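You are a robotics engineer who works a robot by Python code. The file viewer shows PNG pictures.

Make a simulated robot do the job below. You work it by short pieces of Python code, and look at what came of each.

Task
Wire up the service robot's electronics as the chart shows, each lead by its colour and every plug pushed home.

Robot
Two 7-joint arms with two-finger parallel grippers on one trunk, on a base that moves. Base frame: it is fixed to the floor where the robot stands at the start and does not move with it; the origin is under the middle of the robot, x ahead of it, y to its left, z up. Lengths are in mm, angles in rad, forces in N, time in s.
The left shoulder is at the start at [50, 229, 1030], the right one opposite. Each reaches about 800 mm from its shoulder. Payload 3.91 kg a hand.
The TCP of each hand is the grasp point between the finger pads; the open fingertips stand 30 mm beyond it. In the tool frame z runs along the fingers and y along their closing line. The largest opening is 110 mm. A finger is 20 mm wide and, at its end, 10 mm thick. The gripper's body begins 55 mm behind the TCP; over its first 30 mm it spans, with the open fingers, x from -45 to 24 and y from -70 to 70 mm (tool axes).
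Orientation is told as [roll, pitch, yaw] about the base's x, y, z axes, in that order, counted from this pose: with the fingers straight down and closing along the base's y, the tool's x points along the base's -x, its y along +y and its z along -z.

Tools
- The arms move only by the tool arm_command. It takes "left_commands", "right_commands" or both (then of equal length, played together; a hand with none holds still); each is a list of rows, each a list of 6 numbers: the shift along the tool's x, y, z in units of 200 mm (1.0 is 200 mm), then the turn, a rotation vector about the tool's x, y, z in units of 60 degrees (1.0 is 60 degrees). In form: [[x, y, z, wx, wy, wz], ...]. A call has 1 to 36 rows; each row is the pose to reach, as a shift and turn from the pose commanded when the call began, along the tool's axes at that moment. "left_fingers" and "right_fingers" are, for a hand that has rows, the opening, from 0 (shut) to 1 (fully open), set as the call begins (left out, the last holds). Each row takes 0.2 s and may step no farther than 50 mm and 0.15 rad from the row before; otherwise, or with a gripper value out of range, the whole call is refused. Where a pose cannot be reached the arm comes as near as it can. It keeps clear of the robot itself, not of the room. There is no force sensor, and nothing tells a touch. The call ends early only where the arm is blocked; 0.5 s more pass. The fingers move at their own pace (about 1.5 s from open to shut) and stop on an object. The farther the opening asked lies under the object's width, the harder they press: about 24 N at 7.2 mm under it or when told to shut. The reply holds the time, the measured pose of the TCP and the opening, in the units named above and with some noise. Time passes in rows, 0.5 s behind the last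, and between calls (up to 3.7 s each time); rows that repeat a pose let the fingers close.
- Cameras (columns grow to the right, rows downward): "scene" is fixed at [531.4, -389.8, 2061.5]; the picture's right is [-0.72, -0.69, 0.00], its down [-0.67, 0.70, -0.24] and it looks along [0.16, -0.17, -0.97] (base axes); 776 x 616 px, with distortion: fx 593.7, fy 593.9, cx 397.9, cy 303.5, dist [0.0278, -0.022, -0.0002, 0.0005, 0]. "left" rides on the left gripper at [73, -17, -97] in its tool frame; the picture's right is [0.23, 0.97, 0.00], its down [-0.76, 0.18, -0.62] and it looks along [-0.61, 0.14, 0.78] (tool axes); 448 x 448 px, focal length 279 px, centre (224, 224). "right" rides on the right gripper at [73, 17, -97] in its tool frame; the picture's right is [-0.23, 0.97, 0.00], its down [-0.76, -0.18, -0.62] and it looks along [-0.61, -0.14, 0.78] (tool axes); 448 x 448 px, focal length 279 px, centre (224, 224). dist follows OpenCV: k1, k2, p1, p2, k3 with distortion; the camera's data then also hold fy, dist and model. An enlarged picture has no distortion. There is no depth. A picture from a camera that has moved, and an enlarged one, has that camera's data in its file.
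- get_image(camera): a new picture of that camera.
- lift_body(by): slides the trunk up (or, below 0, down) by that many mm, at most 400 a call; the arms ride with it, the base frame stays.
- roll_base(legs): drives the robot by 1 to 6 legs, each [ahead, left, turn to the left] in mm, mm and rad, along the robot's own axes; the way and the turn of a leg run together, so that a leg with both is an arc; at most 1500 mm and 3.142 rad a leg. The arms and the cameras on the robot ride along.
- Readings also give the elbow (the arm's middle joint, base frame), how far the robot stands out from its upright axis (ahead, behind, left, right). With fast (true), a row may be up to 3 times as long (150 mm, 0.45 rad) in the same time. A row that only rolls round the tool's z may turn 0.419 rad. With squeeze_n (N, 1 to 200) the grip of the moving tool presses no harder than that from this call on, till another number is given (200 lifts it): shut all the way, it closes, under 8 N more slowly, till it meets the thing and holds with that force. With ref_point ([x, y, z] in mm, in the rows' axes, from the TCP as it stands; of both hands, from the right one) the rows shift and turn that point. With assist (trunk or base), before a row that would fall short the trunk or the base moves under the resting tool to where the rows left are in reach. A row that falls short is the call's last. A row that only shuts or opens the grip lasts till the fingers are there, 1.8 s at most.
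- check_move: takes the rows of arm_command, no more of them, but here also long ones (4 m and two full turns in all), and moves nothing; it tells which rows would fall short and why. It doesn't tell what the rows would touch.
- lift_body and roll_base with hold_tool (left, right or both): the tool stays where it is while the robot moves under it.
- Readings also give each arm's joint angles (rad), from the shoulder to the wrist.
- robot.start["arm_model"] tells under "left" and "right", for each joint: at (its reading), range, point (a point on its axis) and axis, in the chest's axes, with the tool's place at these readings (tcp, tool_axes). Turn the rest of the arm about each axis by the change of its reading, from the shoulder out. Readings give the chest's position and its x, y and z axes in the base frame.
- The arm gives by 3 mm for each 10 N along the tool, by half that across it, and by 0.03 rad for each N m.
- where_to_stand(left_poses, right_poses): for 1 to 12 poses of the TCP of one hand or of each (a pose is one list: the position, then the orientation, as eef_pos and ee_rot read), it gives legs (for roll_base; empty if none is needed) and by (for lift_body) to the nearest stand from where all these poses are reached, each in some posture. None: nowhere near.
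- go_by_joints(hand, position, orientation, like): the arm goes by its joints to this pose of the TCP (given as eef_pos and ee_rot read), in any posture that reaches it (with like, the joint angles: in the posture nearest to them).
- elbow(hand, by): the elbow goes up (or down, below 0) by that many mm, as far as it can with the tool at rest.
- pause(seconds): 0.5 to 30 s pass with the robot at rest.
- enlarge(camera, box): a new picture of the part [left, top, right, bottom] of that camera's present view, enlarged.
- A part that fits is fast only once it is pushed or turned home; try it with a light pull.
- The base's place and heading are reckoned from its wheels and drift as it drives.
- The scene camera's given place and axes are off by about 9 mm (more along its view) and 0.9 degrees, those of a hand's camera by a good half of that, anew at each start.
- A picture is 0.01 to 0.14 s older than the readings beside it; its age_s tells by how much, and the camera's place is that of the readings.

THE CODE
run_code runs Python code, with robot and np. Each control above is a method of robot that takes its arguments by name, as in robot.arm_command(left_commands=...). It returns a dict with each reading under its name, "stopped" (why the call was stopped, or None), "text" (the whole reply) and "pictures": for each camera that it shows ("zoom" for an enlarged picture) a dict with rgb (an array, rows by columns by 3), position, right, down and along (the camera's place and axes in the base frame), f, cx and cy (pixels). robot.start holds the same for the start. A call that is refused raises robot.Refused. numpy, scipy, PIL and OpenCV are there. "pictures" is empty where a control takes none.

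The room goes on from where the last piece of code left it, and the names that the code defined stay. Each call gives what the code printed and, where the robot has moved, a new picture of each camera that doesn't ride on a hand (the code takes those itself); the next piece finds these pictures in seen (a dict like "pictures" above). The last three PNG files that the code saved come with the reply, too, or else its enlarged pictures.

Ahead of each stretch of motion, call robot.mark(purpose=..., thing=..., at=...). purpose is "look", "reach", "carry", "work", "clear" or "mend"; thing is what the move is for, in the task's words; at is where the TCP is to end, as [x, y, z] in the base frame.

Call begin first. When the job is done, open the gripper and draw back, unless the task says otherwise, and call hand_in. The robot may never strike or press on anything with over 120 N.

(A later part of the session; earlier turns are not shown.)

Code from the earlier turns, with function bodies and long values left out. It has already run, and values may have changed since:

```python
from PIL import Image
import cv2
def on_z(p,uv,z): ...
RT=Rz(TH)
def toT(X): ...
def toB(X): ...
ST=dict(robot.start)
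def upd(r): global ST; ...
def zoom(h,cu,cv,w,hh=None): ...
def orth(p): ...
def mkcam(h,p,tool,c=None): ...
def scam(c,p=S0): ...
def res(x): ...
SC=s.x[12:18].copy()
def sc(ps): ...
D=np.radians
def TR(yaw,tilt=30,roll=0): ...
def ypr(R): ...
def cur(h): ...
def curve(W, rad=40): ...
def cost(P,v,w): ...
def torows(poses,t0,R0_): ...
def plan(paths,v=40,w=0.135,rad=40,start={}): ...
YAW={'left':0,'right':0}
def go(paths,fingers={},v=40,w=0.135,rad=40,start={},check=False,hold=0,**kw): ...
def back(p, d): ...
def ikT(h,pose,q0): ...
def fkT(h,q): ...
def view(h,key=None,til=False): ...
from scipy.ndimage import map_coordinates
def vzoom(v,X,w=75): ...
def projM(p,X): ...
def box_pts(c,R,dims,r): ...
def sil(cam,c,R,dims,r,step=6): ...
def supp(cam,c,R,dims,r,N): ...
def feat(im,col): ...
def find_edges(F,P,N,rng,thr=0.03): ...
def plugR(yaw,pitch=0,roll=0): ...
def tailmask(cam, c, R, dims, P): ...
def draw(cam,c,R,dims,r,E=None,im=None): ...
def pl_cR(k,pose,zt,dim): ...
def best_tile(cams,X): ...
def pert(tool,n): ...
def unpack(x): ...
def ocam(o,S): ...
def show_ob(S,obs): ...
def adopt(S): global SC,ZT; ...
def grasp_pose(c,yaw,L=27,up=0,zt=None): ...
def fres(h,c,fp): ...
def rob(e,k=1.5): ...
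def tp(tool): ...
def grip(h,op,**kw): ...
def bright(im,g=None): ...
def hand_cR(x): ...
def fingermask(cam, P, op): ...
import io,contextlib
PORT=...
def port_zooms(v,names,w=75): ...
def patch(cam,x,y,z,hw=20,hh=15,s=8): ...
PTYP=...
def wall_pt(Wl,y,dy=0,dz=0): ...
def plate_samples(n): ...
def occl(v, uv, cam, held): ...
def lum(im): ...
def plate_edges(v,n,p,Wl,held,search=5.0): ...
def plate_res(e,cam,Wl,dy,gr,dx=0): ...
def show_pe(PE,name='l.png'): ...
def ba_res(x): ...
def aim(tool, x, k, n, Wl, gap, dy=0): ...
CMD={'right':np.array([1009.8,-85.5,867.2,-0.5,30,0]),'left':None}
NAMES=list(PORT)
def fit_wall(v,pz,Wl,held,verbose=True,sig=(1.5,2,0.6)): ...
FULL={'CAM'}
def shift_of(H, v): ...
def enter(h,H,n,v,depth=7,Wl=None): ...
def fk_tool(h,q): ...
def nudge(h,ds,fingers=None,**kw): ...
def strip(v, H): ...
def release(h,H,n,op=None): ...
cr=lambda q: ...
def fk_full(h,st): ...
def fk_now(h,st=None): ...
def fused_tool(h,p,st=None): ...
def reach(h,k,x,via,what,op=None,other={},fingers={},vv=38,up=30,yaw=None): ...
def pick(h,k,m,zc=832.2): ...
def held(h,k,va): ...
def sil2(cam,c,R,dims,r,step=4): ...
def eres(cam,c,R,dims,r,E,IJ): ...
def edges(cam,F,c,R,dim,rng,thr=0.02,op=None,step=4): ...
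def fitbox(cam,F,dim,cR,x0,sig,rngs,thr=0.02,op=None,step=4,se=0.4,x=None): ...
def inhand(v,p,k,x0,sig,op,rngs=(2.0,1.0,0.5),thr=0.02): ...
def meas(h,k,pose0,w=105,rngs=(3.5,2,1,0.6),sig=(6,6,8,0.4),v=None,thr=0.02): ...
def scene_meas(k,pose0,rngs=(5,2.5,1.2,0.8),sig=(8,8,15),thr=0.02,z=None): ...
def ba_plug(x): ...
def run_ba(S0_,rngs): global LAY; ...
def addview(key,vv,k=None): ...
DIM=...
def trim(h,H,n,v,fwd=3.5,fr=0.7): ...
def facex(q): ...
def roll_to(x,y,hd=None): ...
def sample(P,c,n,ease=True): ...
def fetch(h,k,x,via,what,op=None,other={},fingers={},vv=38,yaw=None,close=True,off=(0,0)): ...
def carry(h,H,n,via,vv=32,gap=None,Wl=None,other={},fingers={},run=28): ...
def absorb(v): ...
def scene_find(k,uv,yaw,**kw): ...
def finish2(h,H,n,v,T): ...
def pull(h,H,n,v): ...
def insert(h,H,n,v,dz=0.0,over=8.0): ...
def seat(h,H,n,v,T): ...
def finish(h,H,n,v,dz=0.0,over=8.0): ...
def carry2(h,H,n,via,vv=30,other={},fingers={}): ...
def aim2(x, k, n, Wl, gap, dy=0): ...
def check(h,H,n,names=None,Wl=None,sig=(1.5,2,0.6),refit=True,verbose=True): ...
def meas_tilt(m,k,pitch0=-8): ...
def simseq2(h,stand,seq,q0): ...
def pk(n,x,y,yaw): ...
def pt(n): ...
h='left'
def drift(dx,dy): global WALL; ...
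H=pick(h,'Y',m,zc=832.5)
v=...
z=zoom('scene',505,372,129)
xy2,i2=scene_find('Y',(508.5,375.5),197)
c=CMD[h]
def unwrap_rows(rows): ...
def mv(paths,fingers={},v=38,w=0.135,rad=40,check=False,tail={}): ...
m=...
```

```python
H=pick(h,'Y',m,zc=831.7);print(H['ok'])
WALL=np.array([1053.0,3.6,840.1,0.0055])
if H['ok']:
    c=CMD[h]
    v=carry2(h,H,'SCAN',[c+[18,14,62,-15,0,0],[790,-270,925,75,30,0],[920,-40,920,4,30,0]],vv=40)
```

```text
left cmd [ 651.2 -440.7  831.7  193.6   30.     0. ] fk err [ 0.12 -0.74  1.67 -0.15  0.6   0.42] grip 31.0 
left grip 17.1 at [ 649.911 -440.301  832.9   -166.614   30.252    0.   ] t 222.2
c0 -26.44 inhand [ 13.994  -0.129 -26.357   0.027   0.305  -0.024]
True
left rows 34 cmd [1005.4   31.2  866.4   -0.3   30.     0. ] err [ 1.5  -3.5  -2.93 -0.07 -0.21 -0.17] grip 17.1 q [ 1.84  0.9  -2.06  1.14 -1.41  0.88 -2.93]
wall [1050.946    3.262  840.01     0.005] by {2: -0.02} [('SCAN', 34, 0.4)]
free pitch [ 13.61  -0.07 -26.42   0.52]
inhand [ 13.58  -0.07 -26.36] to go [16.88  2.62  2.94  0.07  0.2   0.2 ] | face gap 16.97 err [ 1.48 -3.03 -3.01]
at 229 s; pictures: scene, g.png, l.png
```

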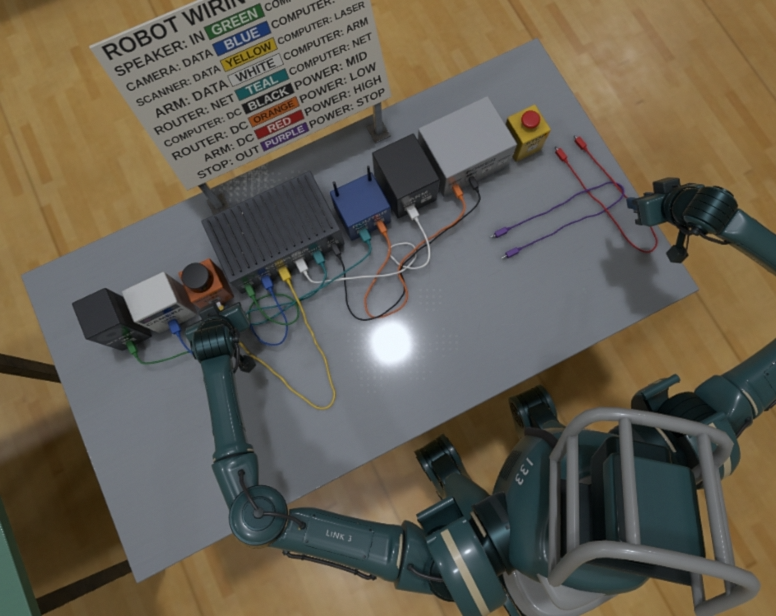

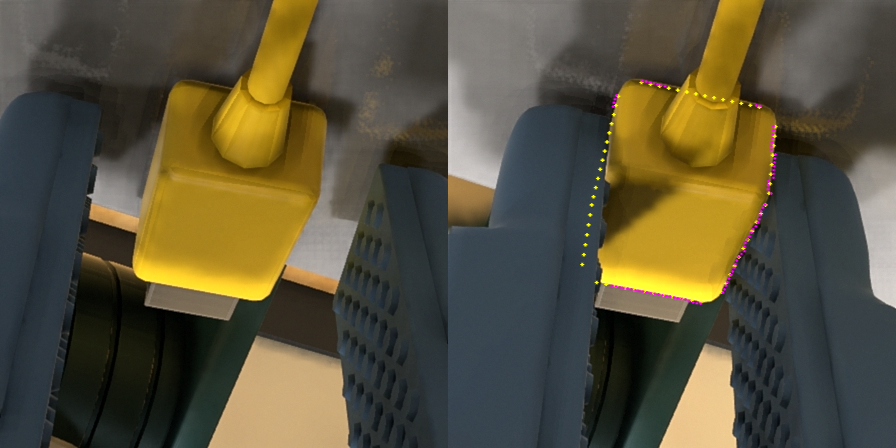

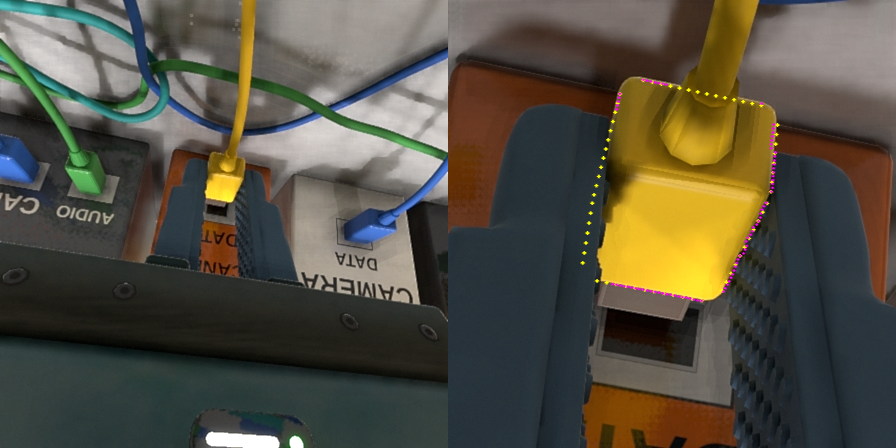

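```python
_plate_edges=plate_edges
def plate_edges(v,n,p,Wl,held,search=5.0):
    if n not in FULL: return _plate_edges(v,n,p,Wl,held,search)
    cam=mkcam(v['h'],p,v['tool']);F=lum(p['rgb']);P,N,kind=plate_samples(n)
    def px(Q): return projM(cam,wall_pt(Wl,PORT[n]+Q[...,0],0,Q[...,1]))[0]
    def smp(U): return map_coordinates(F,[U[...,1]-.5,U[...,0]-.5],order=1,mode='nearest')
    dim=DIM[PTYP[n]];X=box_pts(wall_pt(Wl,PORT[n])-RT[:,0]*dim[0]/2,RT,dim+2,0);hull=cv2.convexHull(projM(cam,X)[0].astype(np.float32))
    m=np.array([cv2.pointPolygonTest(hull,(float(u[0]),float(u[1])),False)<0 for u in px(P)])&(kind==0);P,N,kind=P[m],N[m],kind[m]
    if len(P)<10: return dict(n=n,E=[])
    g=np.arange(-search,search+.01,0.25);O=np.stack(np.meshgrid(g,g),-1).reshape(-1,1,2)
    sco=np.clip(smp(px(P+O-0.3*N))-smp(px(P+O+0.3*N)),-0.03,0.08); o=O[sco.sum(1).argmax(),0]
    U=px(P+o);Tn=px(P+o+0.1*np.stack([-N[:,1],N[:,0]],1))-U;Np=np.stack([Tn[:,1],-Tn[:,0]],1);Np/=np.linalg.norm(Np,axis=1)[:,None]
    Np*=np.sign(((px(P+o+0.1*N)-U)*Np).sum(1))[:,None]
    E,ok=find_edges(F,U,Np,max(2.5,0.5*cam['f']/projM(cam,wall_pt(Wl,PORT[n]))[1]),0.015); ok&=occl(v,U,p,held)
    return dict(n=n,p=p,P=P[ok],N2=N[ok],kind=kind[ok],E=E[ok],Np=Np[ok],o=o,frac=ok.mean())
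_check=check
def check(h,H,n,names=None,**kw):
    return _check(h,H,n,names=[q for q in NAMES if abs(PORT[q]-PORT[n])<135] if names is None else names,**kw)
BYS=np.array([.5,.3,.3,.01,.3,.4,.3,.7])
v=check(h,H,'SCAN',sig=(3,3,1.5));show_pe(v['pe'],'g.png')
```

```text
wall [1051.932    3.366  839.617    0.001] by {1: -0.08, 2: 0.04, 3: 0.0} [('CAMERA', 40, 0.7), ('SCAN', 34, 0.5), ('AUDIO', 44, 0.2), ('CAM', 33, 0.1)]
free pitch [ 13.59  -0.06 -26.41   0.5 ]
inhand [ 13.58  -0.07 -26.36] to go [17.74  2.67  2.55  0.32  0.21  0.05] | face gap 17.84 err [ 1.48 -3.03 -3.01]
at 229 s; pictures: g.png
```

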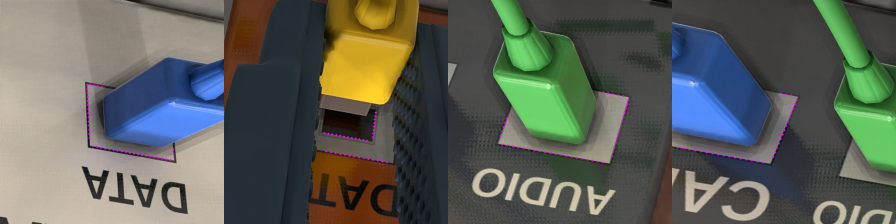

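```python
c=CMD[h];print(robot.check_move(left_commands=torows([c+[1,2.4,2.3,0.2,0,0],c+[15,2.4,2.3,0.2,0,0],c+[30,2.4,2.3,0.2,0,0]],toB(c[:3]),TR(*c[3:])))['text'])
nudge(h,[[0.4,1.5,1.5,0.1,0,0],[1.2,2.2,2.2,0.2,0,0]])
v=check(h,H,'SCAN',Wl=v['W'],sig=(2,2,1));Image.fromarray(v['ic']).save('g.png')
if abs(v['d'][1])<1.3 and abs(v['d'][2])<1.3: w,ok=finish(h,H,'SCAN',v)
```

```text
left hand would fall short: row 3 (row 3: joint 7 at its end (1 is at the shoulder); short by 5.0 mm and 0.0 rad; another posture of the arm reaches the last pose; with assist the robot looks for a place from which the rows are in reach)
left cmd [1006.6   33.4  868.6   -0.1   30.     0. ] fk err [ 1.26 -3.54 -3.93 -0.27 -0.22 -0.19] grip 17.1 
wall [1051.91     2.842  839.656    0.001] by {1: -0.14, 2: -0.04, 3: 0.0} [('CAMERA', 38, 0.6), ('SCAN', 31, 0.5), ('AUDIO', 44, 0.3), ('CAM', 31, 0.2)]
free pitch [ 13.62  -0.07 -26.42   0.48]
inhand [ 13.58  -0.06 -26.36] to go [16.67  0.09  1.16  0.3   0.21  0.13] | face gap 16.77 err [ 1.32 -3.27 -3.79]
left cmd [1015.8   33.5  869.8    0.1   30.     0. ] fk err [ 1.13 -3.97 -2.22 -0.47 -0.37 -0.19] grip 17.0 
left cmd [1031.3   33.5  869.8    0.1   30.     0. ] fk err [-6.61 -4.12 -2.19 -0.64 -1.53 -0.25] grip 16.5 
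inhand [ 13.41  -0.11 -26.43] to go [ 0.05 -0.58 -1.59  0.61  1.53  0.17] | face gap 0.77 err [-6.84 -3.33 -2.05]
left cmd [1033.8   33.5  869.8    0.1   30.     0. ] fk err [-8.97 -3.56 -1.88 -0.63 -1.55 -0.25] grip 16.5 
inhand [ 13.41  -0.12 -26.43] to go [ 0.02 -0.54 -1.64  0.56  1.61  0.18] | face gap 0.77 err [-9.23 -2.91 -1.84]
   strip (5.5, 8.35) (5.5, 8.35) advance 0.07
seated True
left cmd [1021.8   33.5  868.6    0.1   30.     0. ] fk err [ 0.65 -2.9  -1.36 -0.09  0.23 -0.2 ] grip 16.5 
inhand [ 13.45  -0.1  -26.41] to go [ 1.09 -0.24 -0.57  0.04 -0.27  0.13] | face gap 0.96 err [ 0.71 -2.72 -1.55]
strip (5.5, 8.35) -> (5.45, 8.8) face x 1023.81 -> 1022.65
holds True
at 234 s; pictures: scene, g.png, l.png
```

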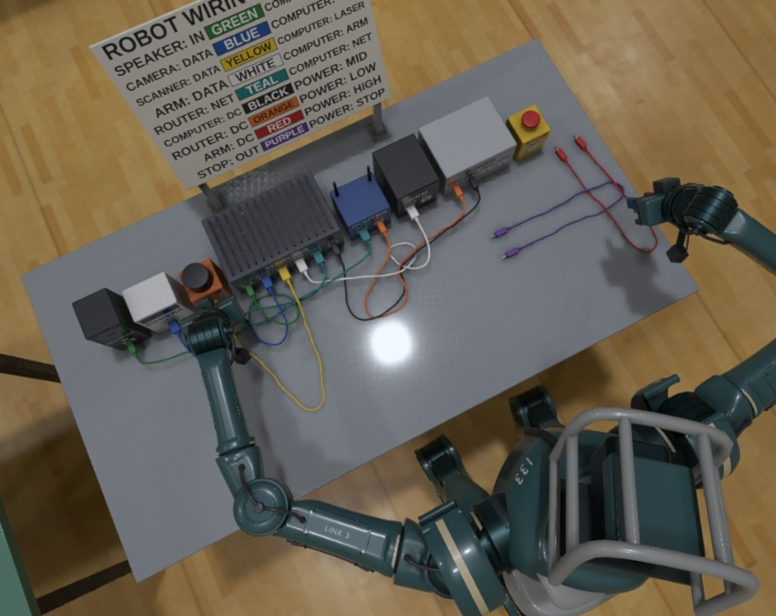

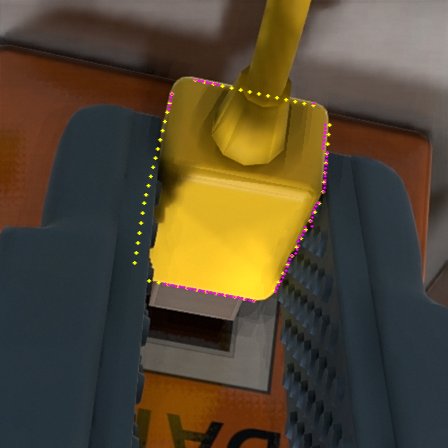

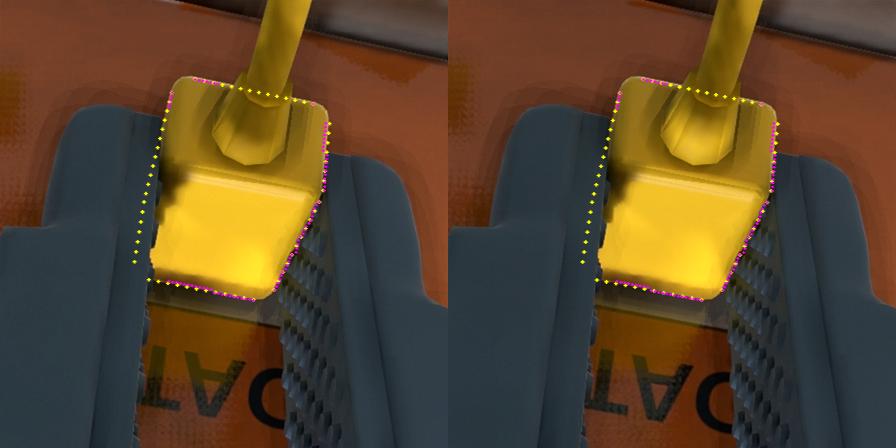

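```python
print(ST['text'][:200].split('time_s')[0],ST['left_joint angles'])
release(h,H,'SCAN',29);c=CMD[h]
robot.mark(purpose='reach',thing='purple lead, first plug',at=list(map(float,toB([918,-606,832]))))
mv({h:[c+[-28,0,58,0,0,0],[900,-120,945,15,30,0],[815,-385,935,75,30,0]]},fingers={h:24.5},v=42)
KEY={'SPK':'G','CAMERA':'B','SCAN':'Y','AUDIO':'G','CAM':'B','LASER':'Y','ARM':'W','NET':'T','DC':'K','RNET':'T','RDC':'O','ADATA':'W','ADC':'R','LOW':'O','MID':'K','HIGH':'R','STOP':'P','OUT':'P'}
SCREF=SC.copy();WREF=np.array([1054.0-0.035,5.3,840,0.0075])
def depths(names):
    out={};ims=[];keep=SC.copy();SC[:]=SCREF
    for n in names:
        y=PORT[n]+WREF[1]
        with contextlib.redirect_stdout(io.StringIO()): xx,ii=scene_meas(KEY[n],[WREF[0]+WREF[3]*y-14.5,y,0],rngs=(2,1,0.7),z=840)
        out[n]=(round(float(WREF[0]+WREF[3]*y-13.75-xx[0]),2),round(float(xx[2]),1));ims.append(ii[40:220,40:220])
    SC[:]=keep
    while len(ims)%6: ims.append(ims[0]*0)
    Image.fromarray(bright(np.vstack([np.hstack(ims[i:i+6]) for i in range(0,len(ims),6)]))).save('x1.png');return out
print(depths([n for n in NAMES if n in FULL]))
```

```text
[1.62, 0.881, -1.663, 1.042, -1.602, 1.018, -2.964]
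left grip 28.8 at [1021.792   31.625  865.7      0.128   29.795   -0.398] t 234.2
left rows 15 cmd [ 815. -385.  935.   75.   30.    0.] err [-1.64 -2.85 -0.64 -0.38 -0.22  0.11] grip 25.0 q [ 2.06 -0.04 -1.93  1.43 -1.28  1.76 -0.53]
{'SPK': (1.85, 2.1), 'CAMERA': (1.24, 0.5), 'SCAN': (0.92, -0.5), 'AUDIO': (0.87, 0.1), 'CAM': (1.18, -2.0), 'LASER': (0.79, -0.8), 'ARM': (0.39, -0.0), 'NET': (0.47, 0.2), 'DC': (0.63, -0.2), 'RNET': (0.07, -0.8), 'RDC': (0.11, -0.7), 'ADATA': (0.03, 0.3), 'LOW': (-0.31, -1.3), 'MID': (-0.28, -4.5)}
at 238 s; pictures: scene, x1.png
```

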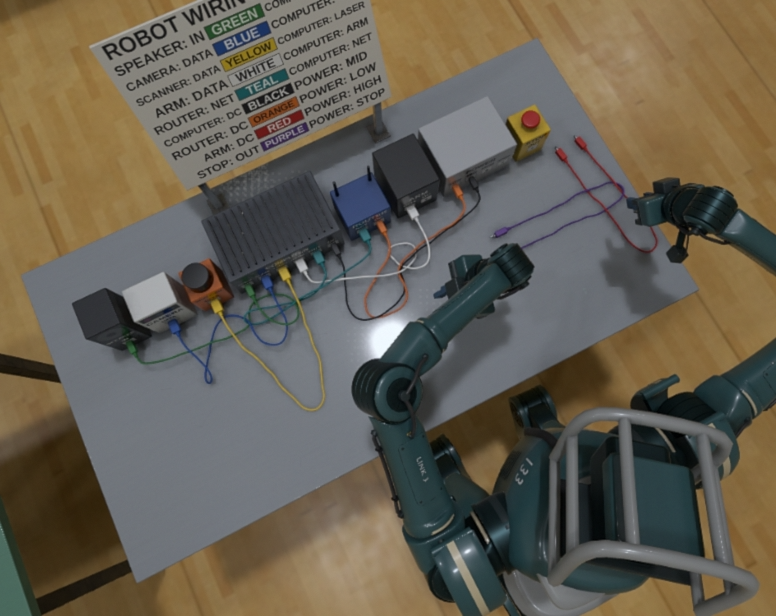

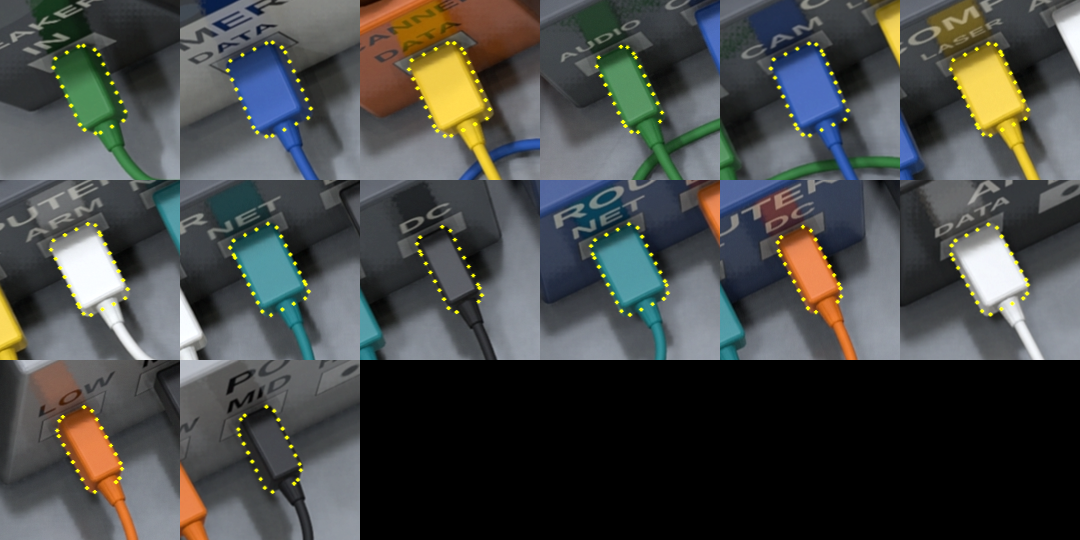

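```python
xp1,i1=scene_find('P',(501.5,233),90)
roll_to(455,-603)
for hh in CMD: CMD[hh][:2]+=(tp(fk_now(hh))-CMD[hh])[:2]*0.7
v=view(h);v['pz']=port_zooms(v,['DC','RNET','RDC','ADATA','ADC','LOW'],75)
W2,by,est,pe=fit_wall(v,v['pz'],WREF,None,True,(6,6,0.7))
Image.fromarray(bright(v['full']['rgb'])).save('l.png')
m=meas(h,'P',xp1+[0,W2[1]-WREF[1],0],v=v,w=80,rngs=(7,4,2,1));Image.fromarray(m['im']).save('g.png')
```

```text
P scene [ 917.448 -585.228   89.337]
leg [  82.371 -202.917    0.   ] base [ 450.769 -604.372] -0.325 None
wall [1051.573    3.521  839.992    0.001] by {4: 0.14, 5: -0.04, 6: -0.12} [('RNET', 27, 0.1), ('RDC', 44, 0.1), ('ADATA', 41, 0.3), ('ADC', 88, 0.4), ('LOW', 44, 0.3)]
P pose [ 918.589 -585.907   88.666   -0.389] tool err [-0.296 -0.589 -0.948]
at 240 s; pictures: scene, l.png, g.png
```

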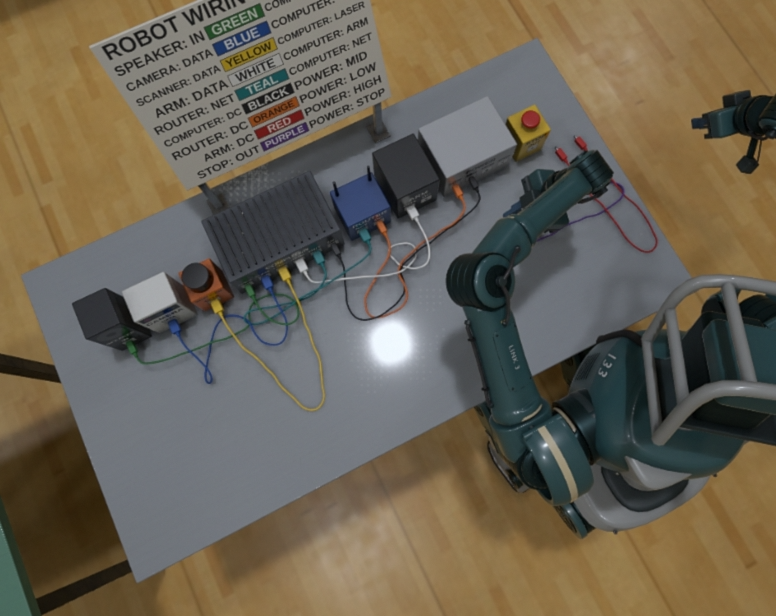

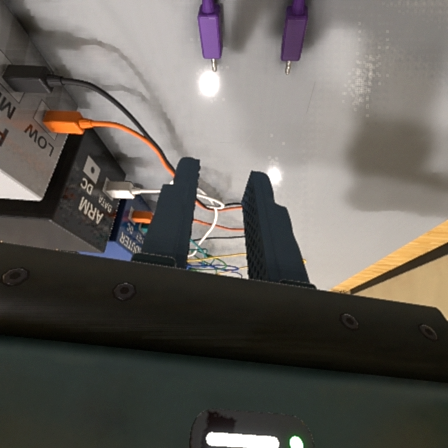

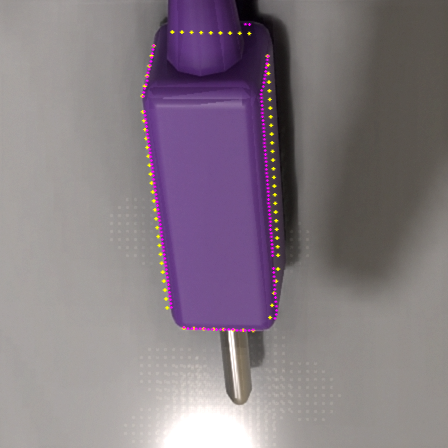

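```python
WALL=np.array([1052.0,3.5,840.0,0.002]);SC[:3]+=toB([0.8,-1.0,0]);CMD[h][2]-=0.5
H=fetch(h,'P',[918.3,-586.2,89],[],'purple lead, first plug',op=24.5,vv=28)
if H and H['ok']:
    c=CMD[h]
    v=carry(h,H,'STOP',[c+[6,-2,45,-14,0,0],[950,-640,882,28,30,0]],run=20)
```

```text
left rows 8 cmd [ 918.1 -599.8  832.3   89.    30.     0. ] err [ 0.92 -0.62  0.05 -0.35 -0.05  0.29] grip 25.0 q [ 1.82 -0.16 -2.05  1.19 -1.31  1.69 -0.38]
before closing [ 14.799   1.019 -25.868   0.002   1.87    0.181]
left grip 12.1 at [ 918.13  -601.01   831.1     88.62    29.909    0.348] t 242.8
c0 -26.06 inhand [ 15.374   0.135 -26.023   0.002   0.228  -0.095]
left rows 18 cmd [ 999.6 -658.9  866.    -0.1   30.     0. ] err [-0.73 -2.32 -0.81 -0.05 -0.02  0.  ] grip 12.1 q [ 1.88 -0.01 -1.97  1.38 -1.72  1.14 -1.68]
wall [1050.841    4.265  839.956   -0.001] by {6: -0.13, 7: 0.82} [('LOW', 44, 0.2), ('MID', 43, 0.2), ('HIGH', 26, 0.3), ('STOP', 28, 0.4), ('OUT', 88, 0.5)]
free pitch [ 15.48   0.12 -25.94   0.18]
inhand [ 15.49   0.11 -25.97] to go [23.12  3.07  0.75  0.27  0.01 -0.01] | face gap 23.12 err [-0.59 -2.44 -0.84]
at 247 s; pictures: scene, g.png, l.png
```

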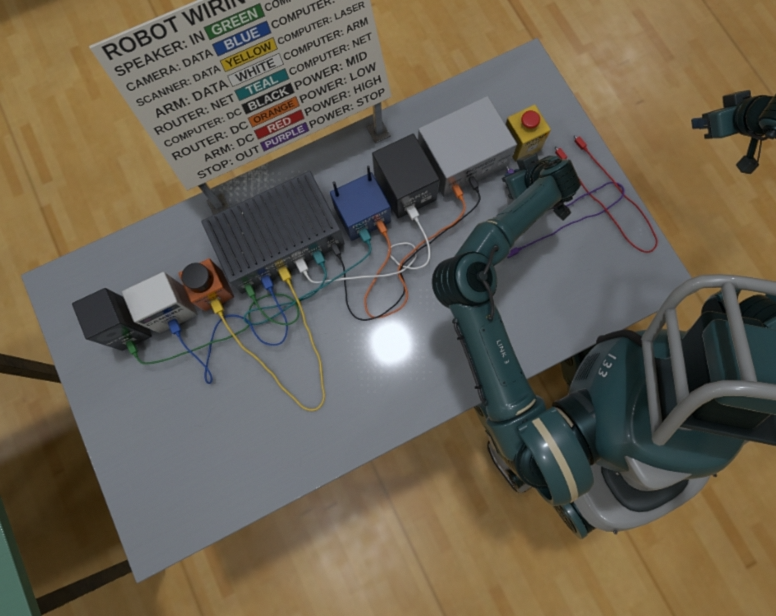

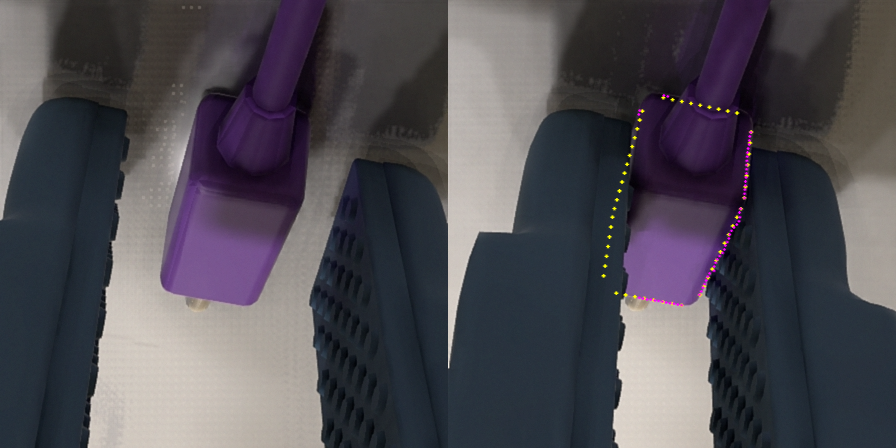

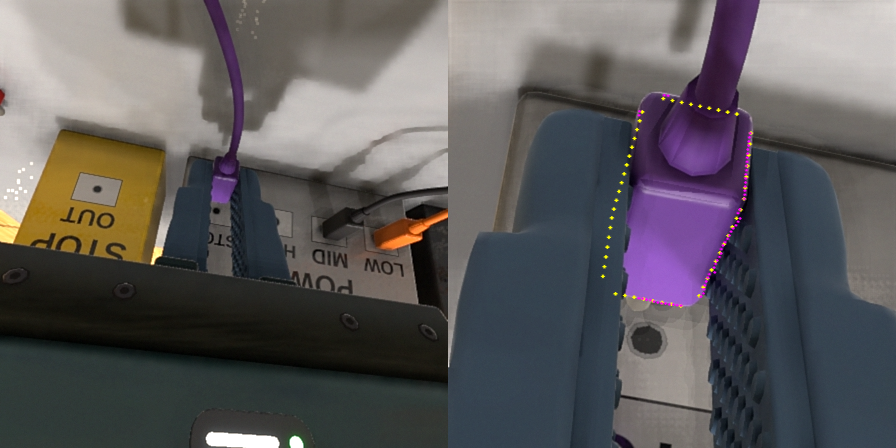

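```python
absorb(v)
v=trim(h,H,'STOP',v,fwd=4,fr=0.2)
if abs(v['d'][1])<1.5 and abs(v['d'][2])<1.5: w,ok=finish(h,H,'STOP',v,over=9)
```

```text
left cmd [1003.6 -656.3  866.6   -0.1   30.     0. ] fk err [-0.31 -1.18 -0.13  0.02  0.   -0.1 ] grip 12.1 
wall [1050.505    3.618  840.062   -0.002] by {6: 0.01, 7: -0.01} [('LOW', 44, 0.2), ('MID', 44, 0.2), ('HIGH', 24, 0.2), ('OUT', 88, 0.6)]
free pitch [ 15.41   0.13 -25.96   0.61]
inhand [ 15.53   0.13 -25.97] to go [19.05 -0.54 -0.23  0.27  0.03 -0.01] | face gap 19.06 err [-0.15 -1.34 -0.33]
left cmd [1014.1 -656.8  866.4    0.1   30.     0. ] fk err [-1.73 -1.29 -0.3  -0.04 -0.14  0.02] grip 12.1 
left cmd [1031.6 -656.8  866.4    0.1   30.     0. ] fk err [-7.68 -2.45 -0.2  -0.02 -0.96  0.32] grip 12.1 
inhand [ 15.23   0.09 -25.99] to go [-0.57  0.26 -0.59  0.1   0.99 -0.41] | face gap -0.11 err [-7.73 -2.26 -0.37]
left cmd [1034.1 -656.8  866.4    0.1   30.     0. ] fk err [-9.79 -1.94 -0.46  0.02 -1.14  0.49] grip 12.1 
inhand [ 15.23   0.1  -25.98] to go [-0.81  0.3  -0.61  0.02  1.17 -0.5 ] | face gap -0.26 err [-10.11  -1.88  -0.45]
   strip (5.6, 8.85) (5.6, 8.8) advance 0.04
seated True
left cmd [1021.4 -656.8  865.6    0.1   30.     0. ] fk err [ 1.28 -1.88  0.16 -0.42 -0.01 -0.11] grip 12.1 
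inhand [ 15.26   0.07 -25.99] to go [-0.13 -0.1   0.01  0.33  0.03  0.03] | face gap -0.12 err [ 1.36 -1.82 -0.09]
strip (5.6, 8.8) -> (5.6, 9.1) face x 1023.44 -> 1022.78
holds True
at 251 s; pictures: scene, l.png
```

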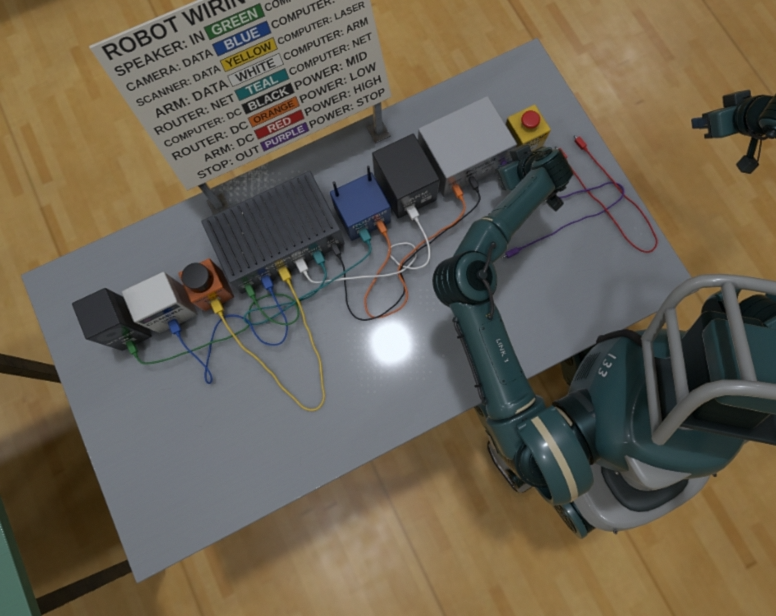

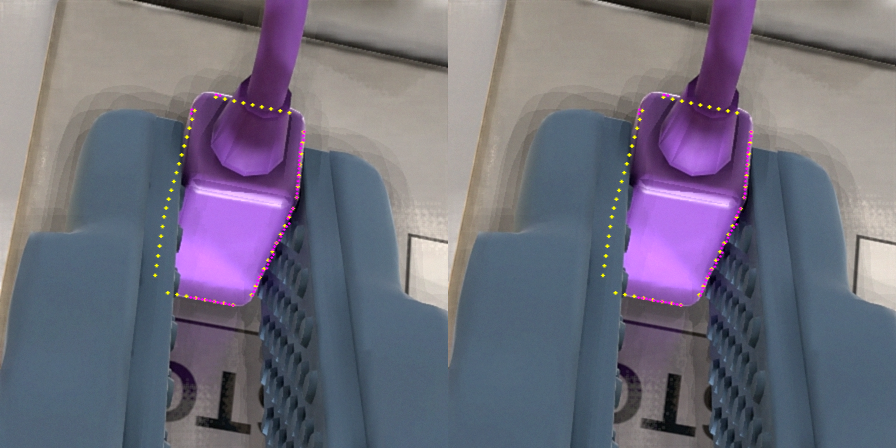

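```python
WALL=np.array([1050.9,3.5,840.0,-0.001]);CMD[h][1]-=1.3
xp2,i2=scene_find('P',(512,253),90);Image.fromarray(bright(i2)).save('x1.png')
release(h,H,'STOP',24.5);c=CMD[h]
H=fetch(h,'P',xp2,[c+[-28,0,52,0,0,0]],'purple lead, second plug',op=24.5,vv=38)
if H and H['ok']:
    c=CMD[h]
    v=carry(h,H,'OUT',[c+[8,-3,50,-14,0,0],[935,-700,890,25,30,0]],run=20)
    c=CMD[h];print(robot.check_move(left_commands=torows([c+[15,0,0,0,0,0],c+[28,0,0,0,0,0],c+[35,0,0,0,0,0]],toB(c[:3]),TR(*c[3:])))['text'])
```

```text
P scene [ 866.425 -585.036   89.645]
left grip 25.0 at [1020.966 -657.7    866.9     -0.16    30.023   -0.099] t 252.0
left rows 18 cmd [ 866.3 -598.6  832.3   89.6   30.     0. ] err [ 0.5   0.17  0.5  -0.32  0.03  0.11] grip 25.0 q [ 1.9  -0.13 -2.05  1.44 -1.24  1.64 -0.2 ]
before closing [ 12.736   0.366 -26.229   0.001   1.604   0.192]
left grip 11.7 at [ 867.511 -598.143  831.8     89.336   30.023    0.198] t 256.6
c0 -26.28 inhand [ 13.196   0.044 -26.267   0.002   0.375  -0.084]
left rows 18 cmd [1002.7 -733.8  866.3    0.1   30.     0. ] err [-1.14 -0.17 -0.07  0.02 -0.33 -0.12] grip 11.7 q [ 1.82 -0.24 -1.93  1.09 -1.67  1.18 -1.75]
wall [1050.43     3.657  839.288   -0.002] by {6: -0.03, 7: 0.18} [('HIGH', 88, 0.5), ('STOP', 44, 0.4), ('OUT', 15, 0.5)]
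free pitch [ 13.11   0.15 -26.08  -0.4 ]
inhand [ 13.19   0.13 -26.2 ] to go [23.54  0.64 -0.4   0.13  0.32  0.1 ] | face gap 23.7 err [-1.16 -0.24 -0.37]
every row is in reach
at 261 s; pictures: scene, x1.png, g.png, l.png
```

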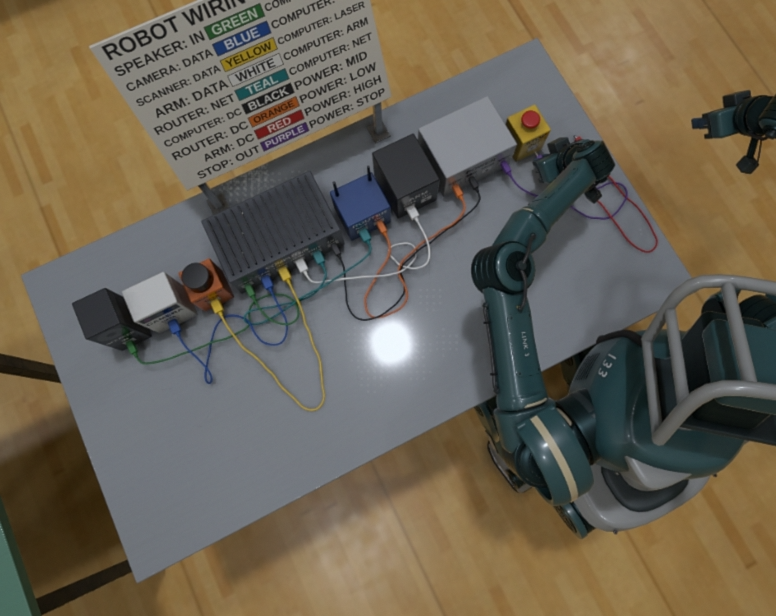

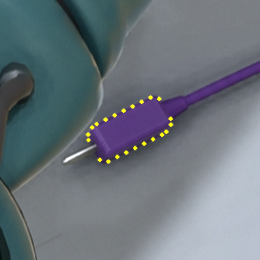

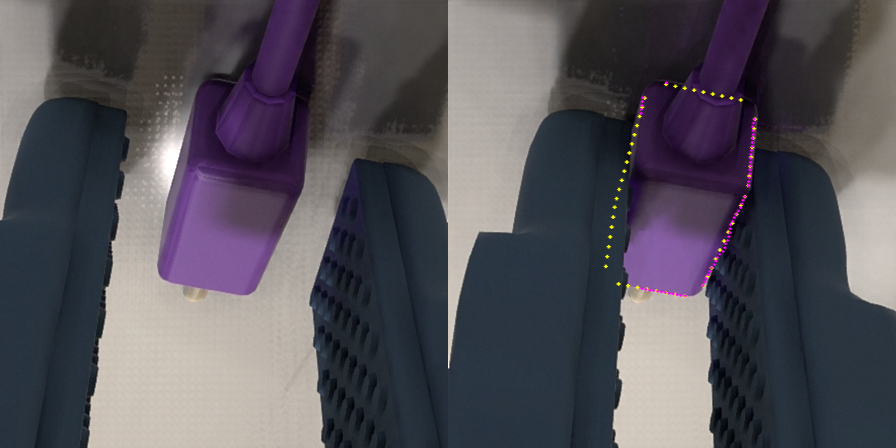

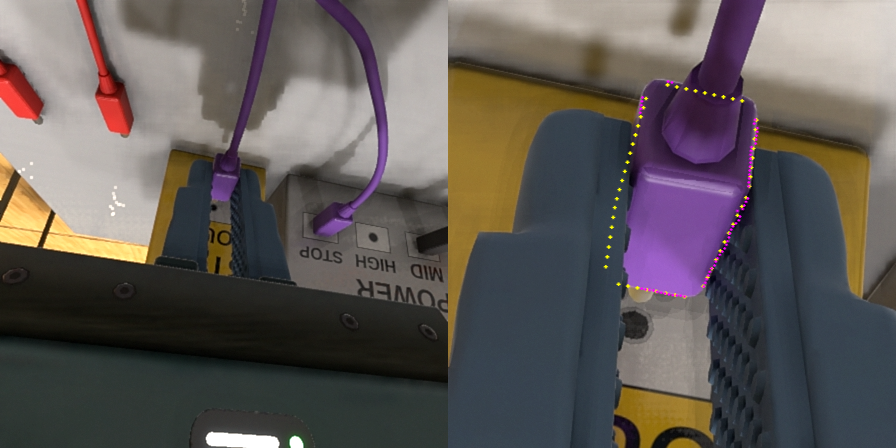

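```python
cam=mkcam(h,v['full'],v['tool']);X=toT(on_z(cam,(114,108),808));print(X)
mr=meas(h,'R',[X[0],X[1],3],v=dict(v),w=90,rngs=(6,3,1.5,0.8));xr1=mr['x'];Image.fromarray(mr['im']).save('g.png')
w,ok=finish(h,H,'OUT',v,dz=0.3,over=9)
```

```text
[1016.613 -798.286  808.   ]
R pose [1018.37  -797.815    6.065    0.284] tool err [-1.157 -0.241 -0.374]
left cmd [1017.7 -733.1  866.2    0.1   30.     0. ] fk err [-2.68 -0.49 -0.07 -0.15 -0.3  -0.17] grip 11.7 
left cmd [1035.2 -733.1  866.2    0.1   30.     0. ] fk err [-9.37 -0.57 -0.18  0.03 -1.29  0.34] grip 11.7 
inhand [ 12.89   0.12 -26.22] to go [ 0.02  0.19 -1.09 -0.05  1.31 -0.37] | face gap 0.64 err [-9.77 -0.58  0.09]
left cmd [1037.7 -733.1  866.2    0.1   30.     0. ] fk err [-11.66  -0.7    0.3    0.08  -1.54   0.45] grip 11.7 
inhand [ 12.85   0.12 -26.22] to go [-0.    0.27 -1.29 -0.06  1.59 -0.43] | face gap 0.75 err [-12.06  -0.7    0.23]
   strip (5.55, 8.95) (5.55, 8.9) advance 0.08
seated True
left cmd [1022.9 -733.1  865.8    0.1   30.     0. ] fk err [ 0.75 -0.24 -1.47 -0.29  0.14 -0.22] grip 11.7 
inhand [ 12.96   0.11 -26.21] to go [ 0.4  -0.4  -0.09  0.16 -0.17  0.27] | face gap 0.32 err [ 0.98 -0.17 -1.18]
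strip (5.55, 8.9) -> (5.55, 9.35) face x 1024.92 -> 1023.98
holds True
at 264 s; pictures: scene, g.png, l.png
```

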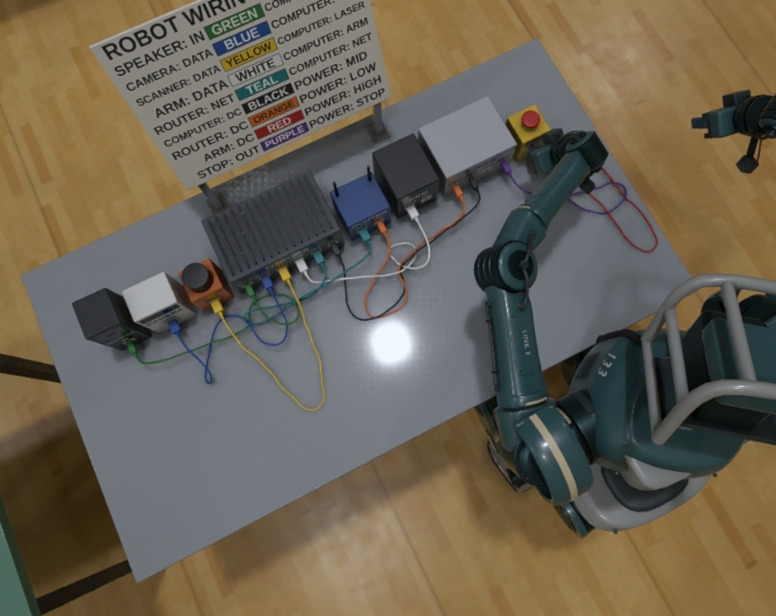

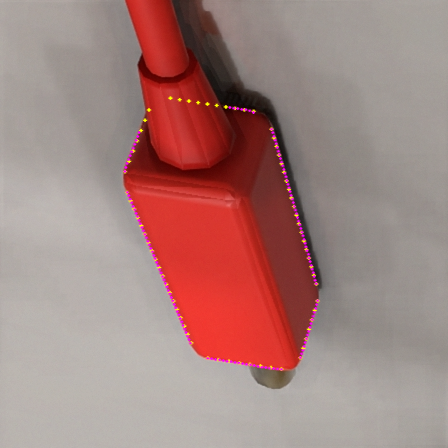

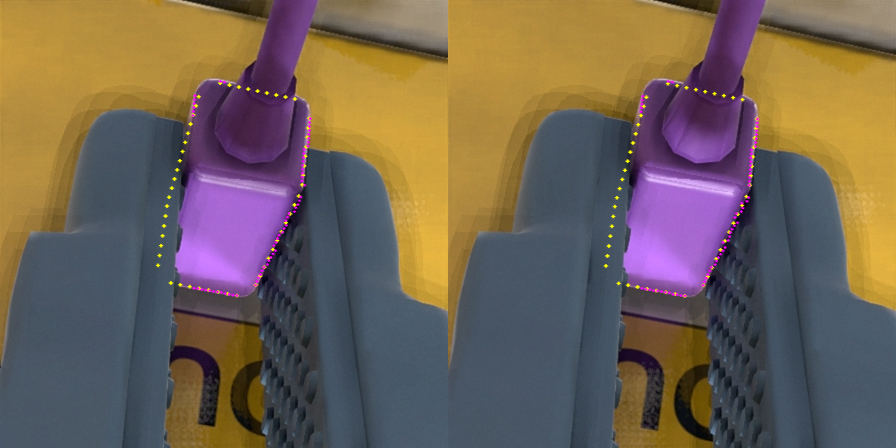

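```python
release(h,H,'OUT',26);cl=CMD['left'];h='right'
print(CMD[h],tp(fk_now(h))-CMD[h])
m=reach(h,'R',xr1,[[950,-900,940,0,30,0]],'red lead, first plug',op=24.6,up=28,vv=42,other={'left':[cl+[-30,0,58,0,0,0],[905,-560,960,5,28,0],[830,-280,1010,10,20,0]]})
z=zoom('scene',590,200,170);Image.fromarray(bright(z['rgb'])).save('x1.png')
```

```text
left grip 26.1 at [1021.6   -732.741  864.1     -0.217   29.851   -0.099] t 264.7
[  888.138 -1003.323   990.       -9.885    28.        0.   ] [ 0.765 -1.114 -0.101 -0.013  0.323  0.04 ]
right rows 15 cmd [1004.8 -799.3  860.     6.1   30.     0. ] err [ 2.99 -0.12  0.4  -0.02  0.06 -0.06] grip 25.2 q [ 1.96  0.77 -2.09  1.81 -1.83  0.97 -2.08]
left rows 15 cmd [ 830. -280. 1010.   10.   20.    0.] err [ 2.94  0.51  0.11 -0.26 -0.07 -0.32] grip 26.1 q [ 2.39  1.3  -1.89  2.15 -1.42  1.66 -2.15]
R pose [1019.386 -798.336    4.984   -0.267] tool err [ 2.931 -0.145  0.539]
at 268 s; pictures: scene, l.png, x1.png
```

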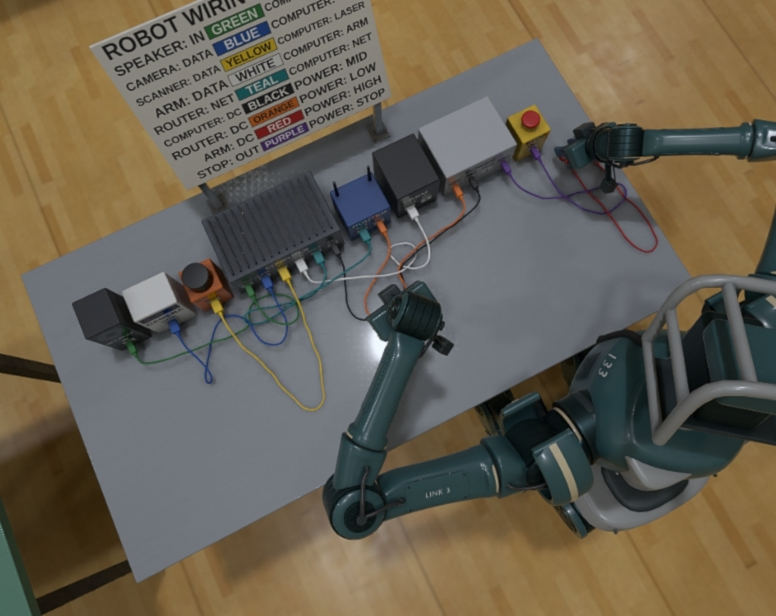

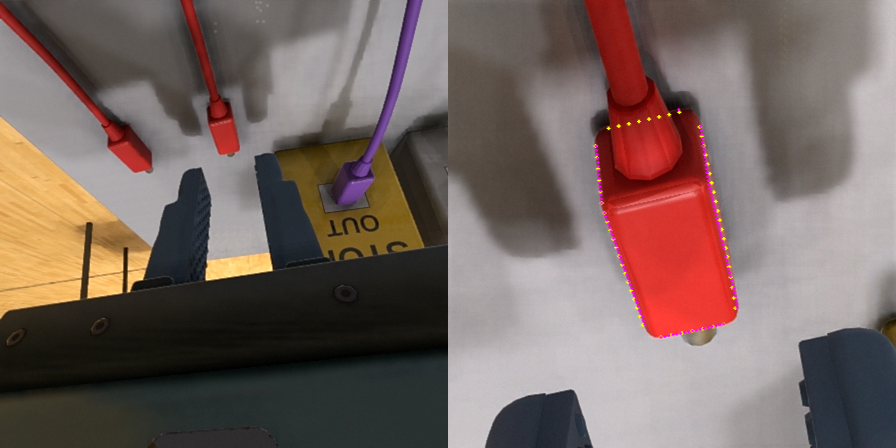

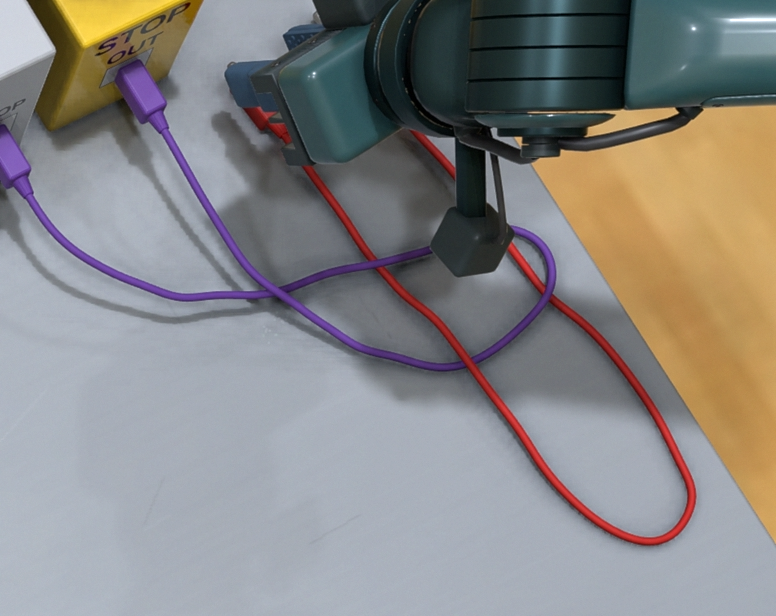

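```python
CMD[h][0]+=2.0
H=pick(h,'R',m,zc=832.2);print(H['ok'])
WALL=np.array([1051.3,3.5,840.0,-0.001])
if H['ok']:
    c=CMD[h]
    v=carry(h,H,'HIGH',[c+[-22,8,68,-3,0,0],[962,-655,902,0,30,0]],run=20)
```

```text
right cmd [1004.9 -799.4  832.2    5.    30.     0. ] fk err [ 0.38 -1.26  0.56  0.16 -0.11 -0.09] grip 25.2 
right grip 12.1 at [1006.191 -799.538  833.7      5.111   30.08    -0.099] t 270.1
c0 -26.65 inhand [ 12.331   0.31  -26.707  -0.006   0.042   0.009]
True
right rows 14 cmd [1008.8 -618.5  866.7    0.1   30.     0. ] err [-0.36 -2.11  1.62 -0.07  0.48  0.26] grip 12.1 q [ 1.9   0.24 -1.99  1.58 -1.79  1.12 -1.7 ]
wall [1052.186    2.734  840.189    0.001] by {6: -0.02, 7: 0.02} [('LOW', 44, 0.1), ('MID', 48, 0.2), ('OUT', 43, 0.1)]
free pitch [ 12.67   0.25 -26.83   0.24]
inhand [ 12.54   0.27 -26.74] to go [17.16  0.88 -1.41 -0.09 -0.49 -0.24] | face gap 16.93 err [-0.48 -1.55  1.62]
at 273 s; pictures: scene, g.png, l.png
```

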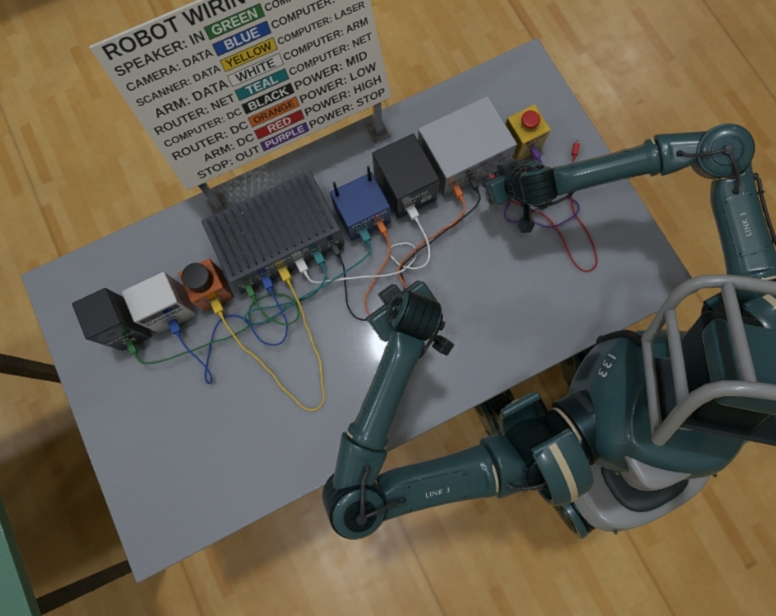

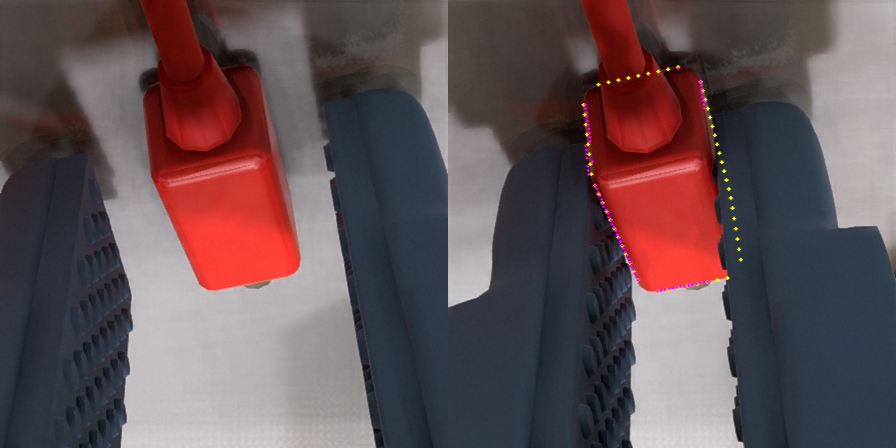

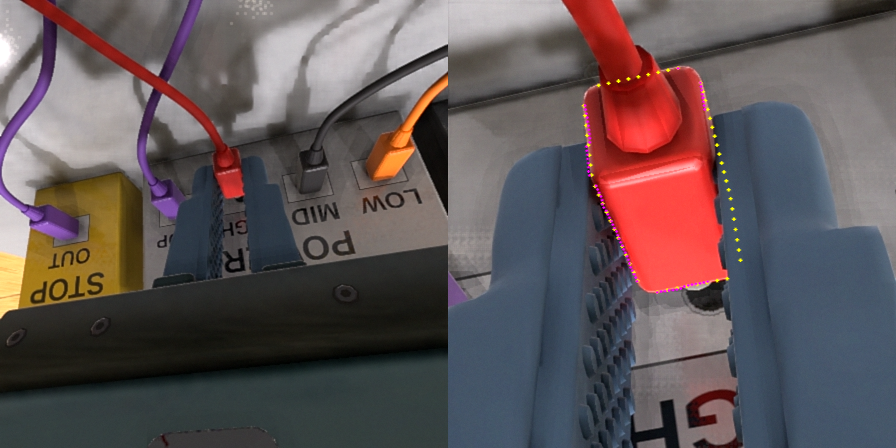

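```python
v['d'][1]-=0.3
w,ok=finish(h,H,'HIGH',v,dz=0.15)
z=zoom('scene',560,185,129);Image.fromarray(bright(z['rgb'])).save('x1.png')
```

```text
right cmd [1021.4 -617.9  865.5   -0.    30.     0. ] fk err [-3.62 -1.17  1.67  0.07 -0.04  0.29] grip 12.1 
drag at entry [-3.26  0.93  0.05  0.14 -0.52  0.03]
inhand [ 12.8    0.25 -26.7 ] to go [ 6.86 -0.04 -0.95 -0.15  0.06 -0.24] | face gap 6.89 err [-3.45 -0.77  1.68]
right cmd [1033.9 -617.9  865.5   -0.    30.     0. ] fk err [-9.83 -0.17  1.18 -0.23 -0.7  -0.26] grip 12.1 
inhand [ 12.34   0.29 -26.76] to go [ 1.23 -0.47 -1.25  0.05  0.72  0.3 ] | face gap 1.57 err [-9.61 -0.27  1.47]
right cmd [1036.4 -617.9  865.5   -0.    30.     0. ] fk err [-12.4    0.1    1.55  -0.08  -0.94  -0.37] grip 12.1 
inhand [ 12.32   0.28 -26.76] to go [ 1.09 -0.46 -1.4   0.    1.03  0.34] | face gap 1.57 err [-12.08  -0.05   1.66]
   strip (5.6, 8.85) (5.6, 8.85) advance -0.12
seated True
right cmd [1021.9 -617.9  866.    -0.    30.     0. ] fk err [ 2.03 -0.91  1.14 -0.06  0.46 -0.05] grip 12.1 
inhand [ 12.37   0.3  -26.76] to go [ 1.81 -0.35 -0.62  0.03 -0.46  0.07] | face gap 1.59 err [ 2.04 -0.71  1.14]
strip (5.6, 8.85) -> (5.6, 9.05) face x 1023.88 -> 1024.13
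holds True
at 277 s; pictures: scene, l.png, x1.png
```

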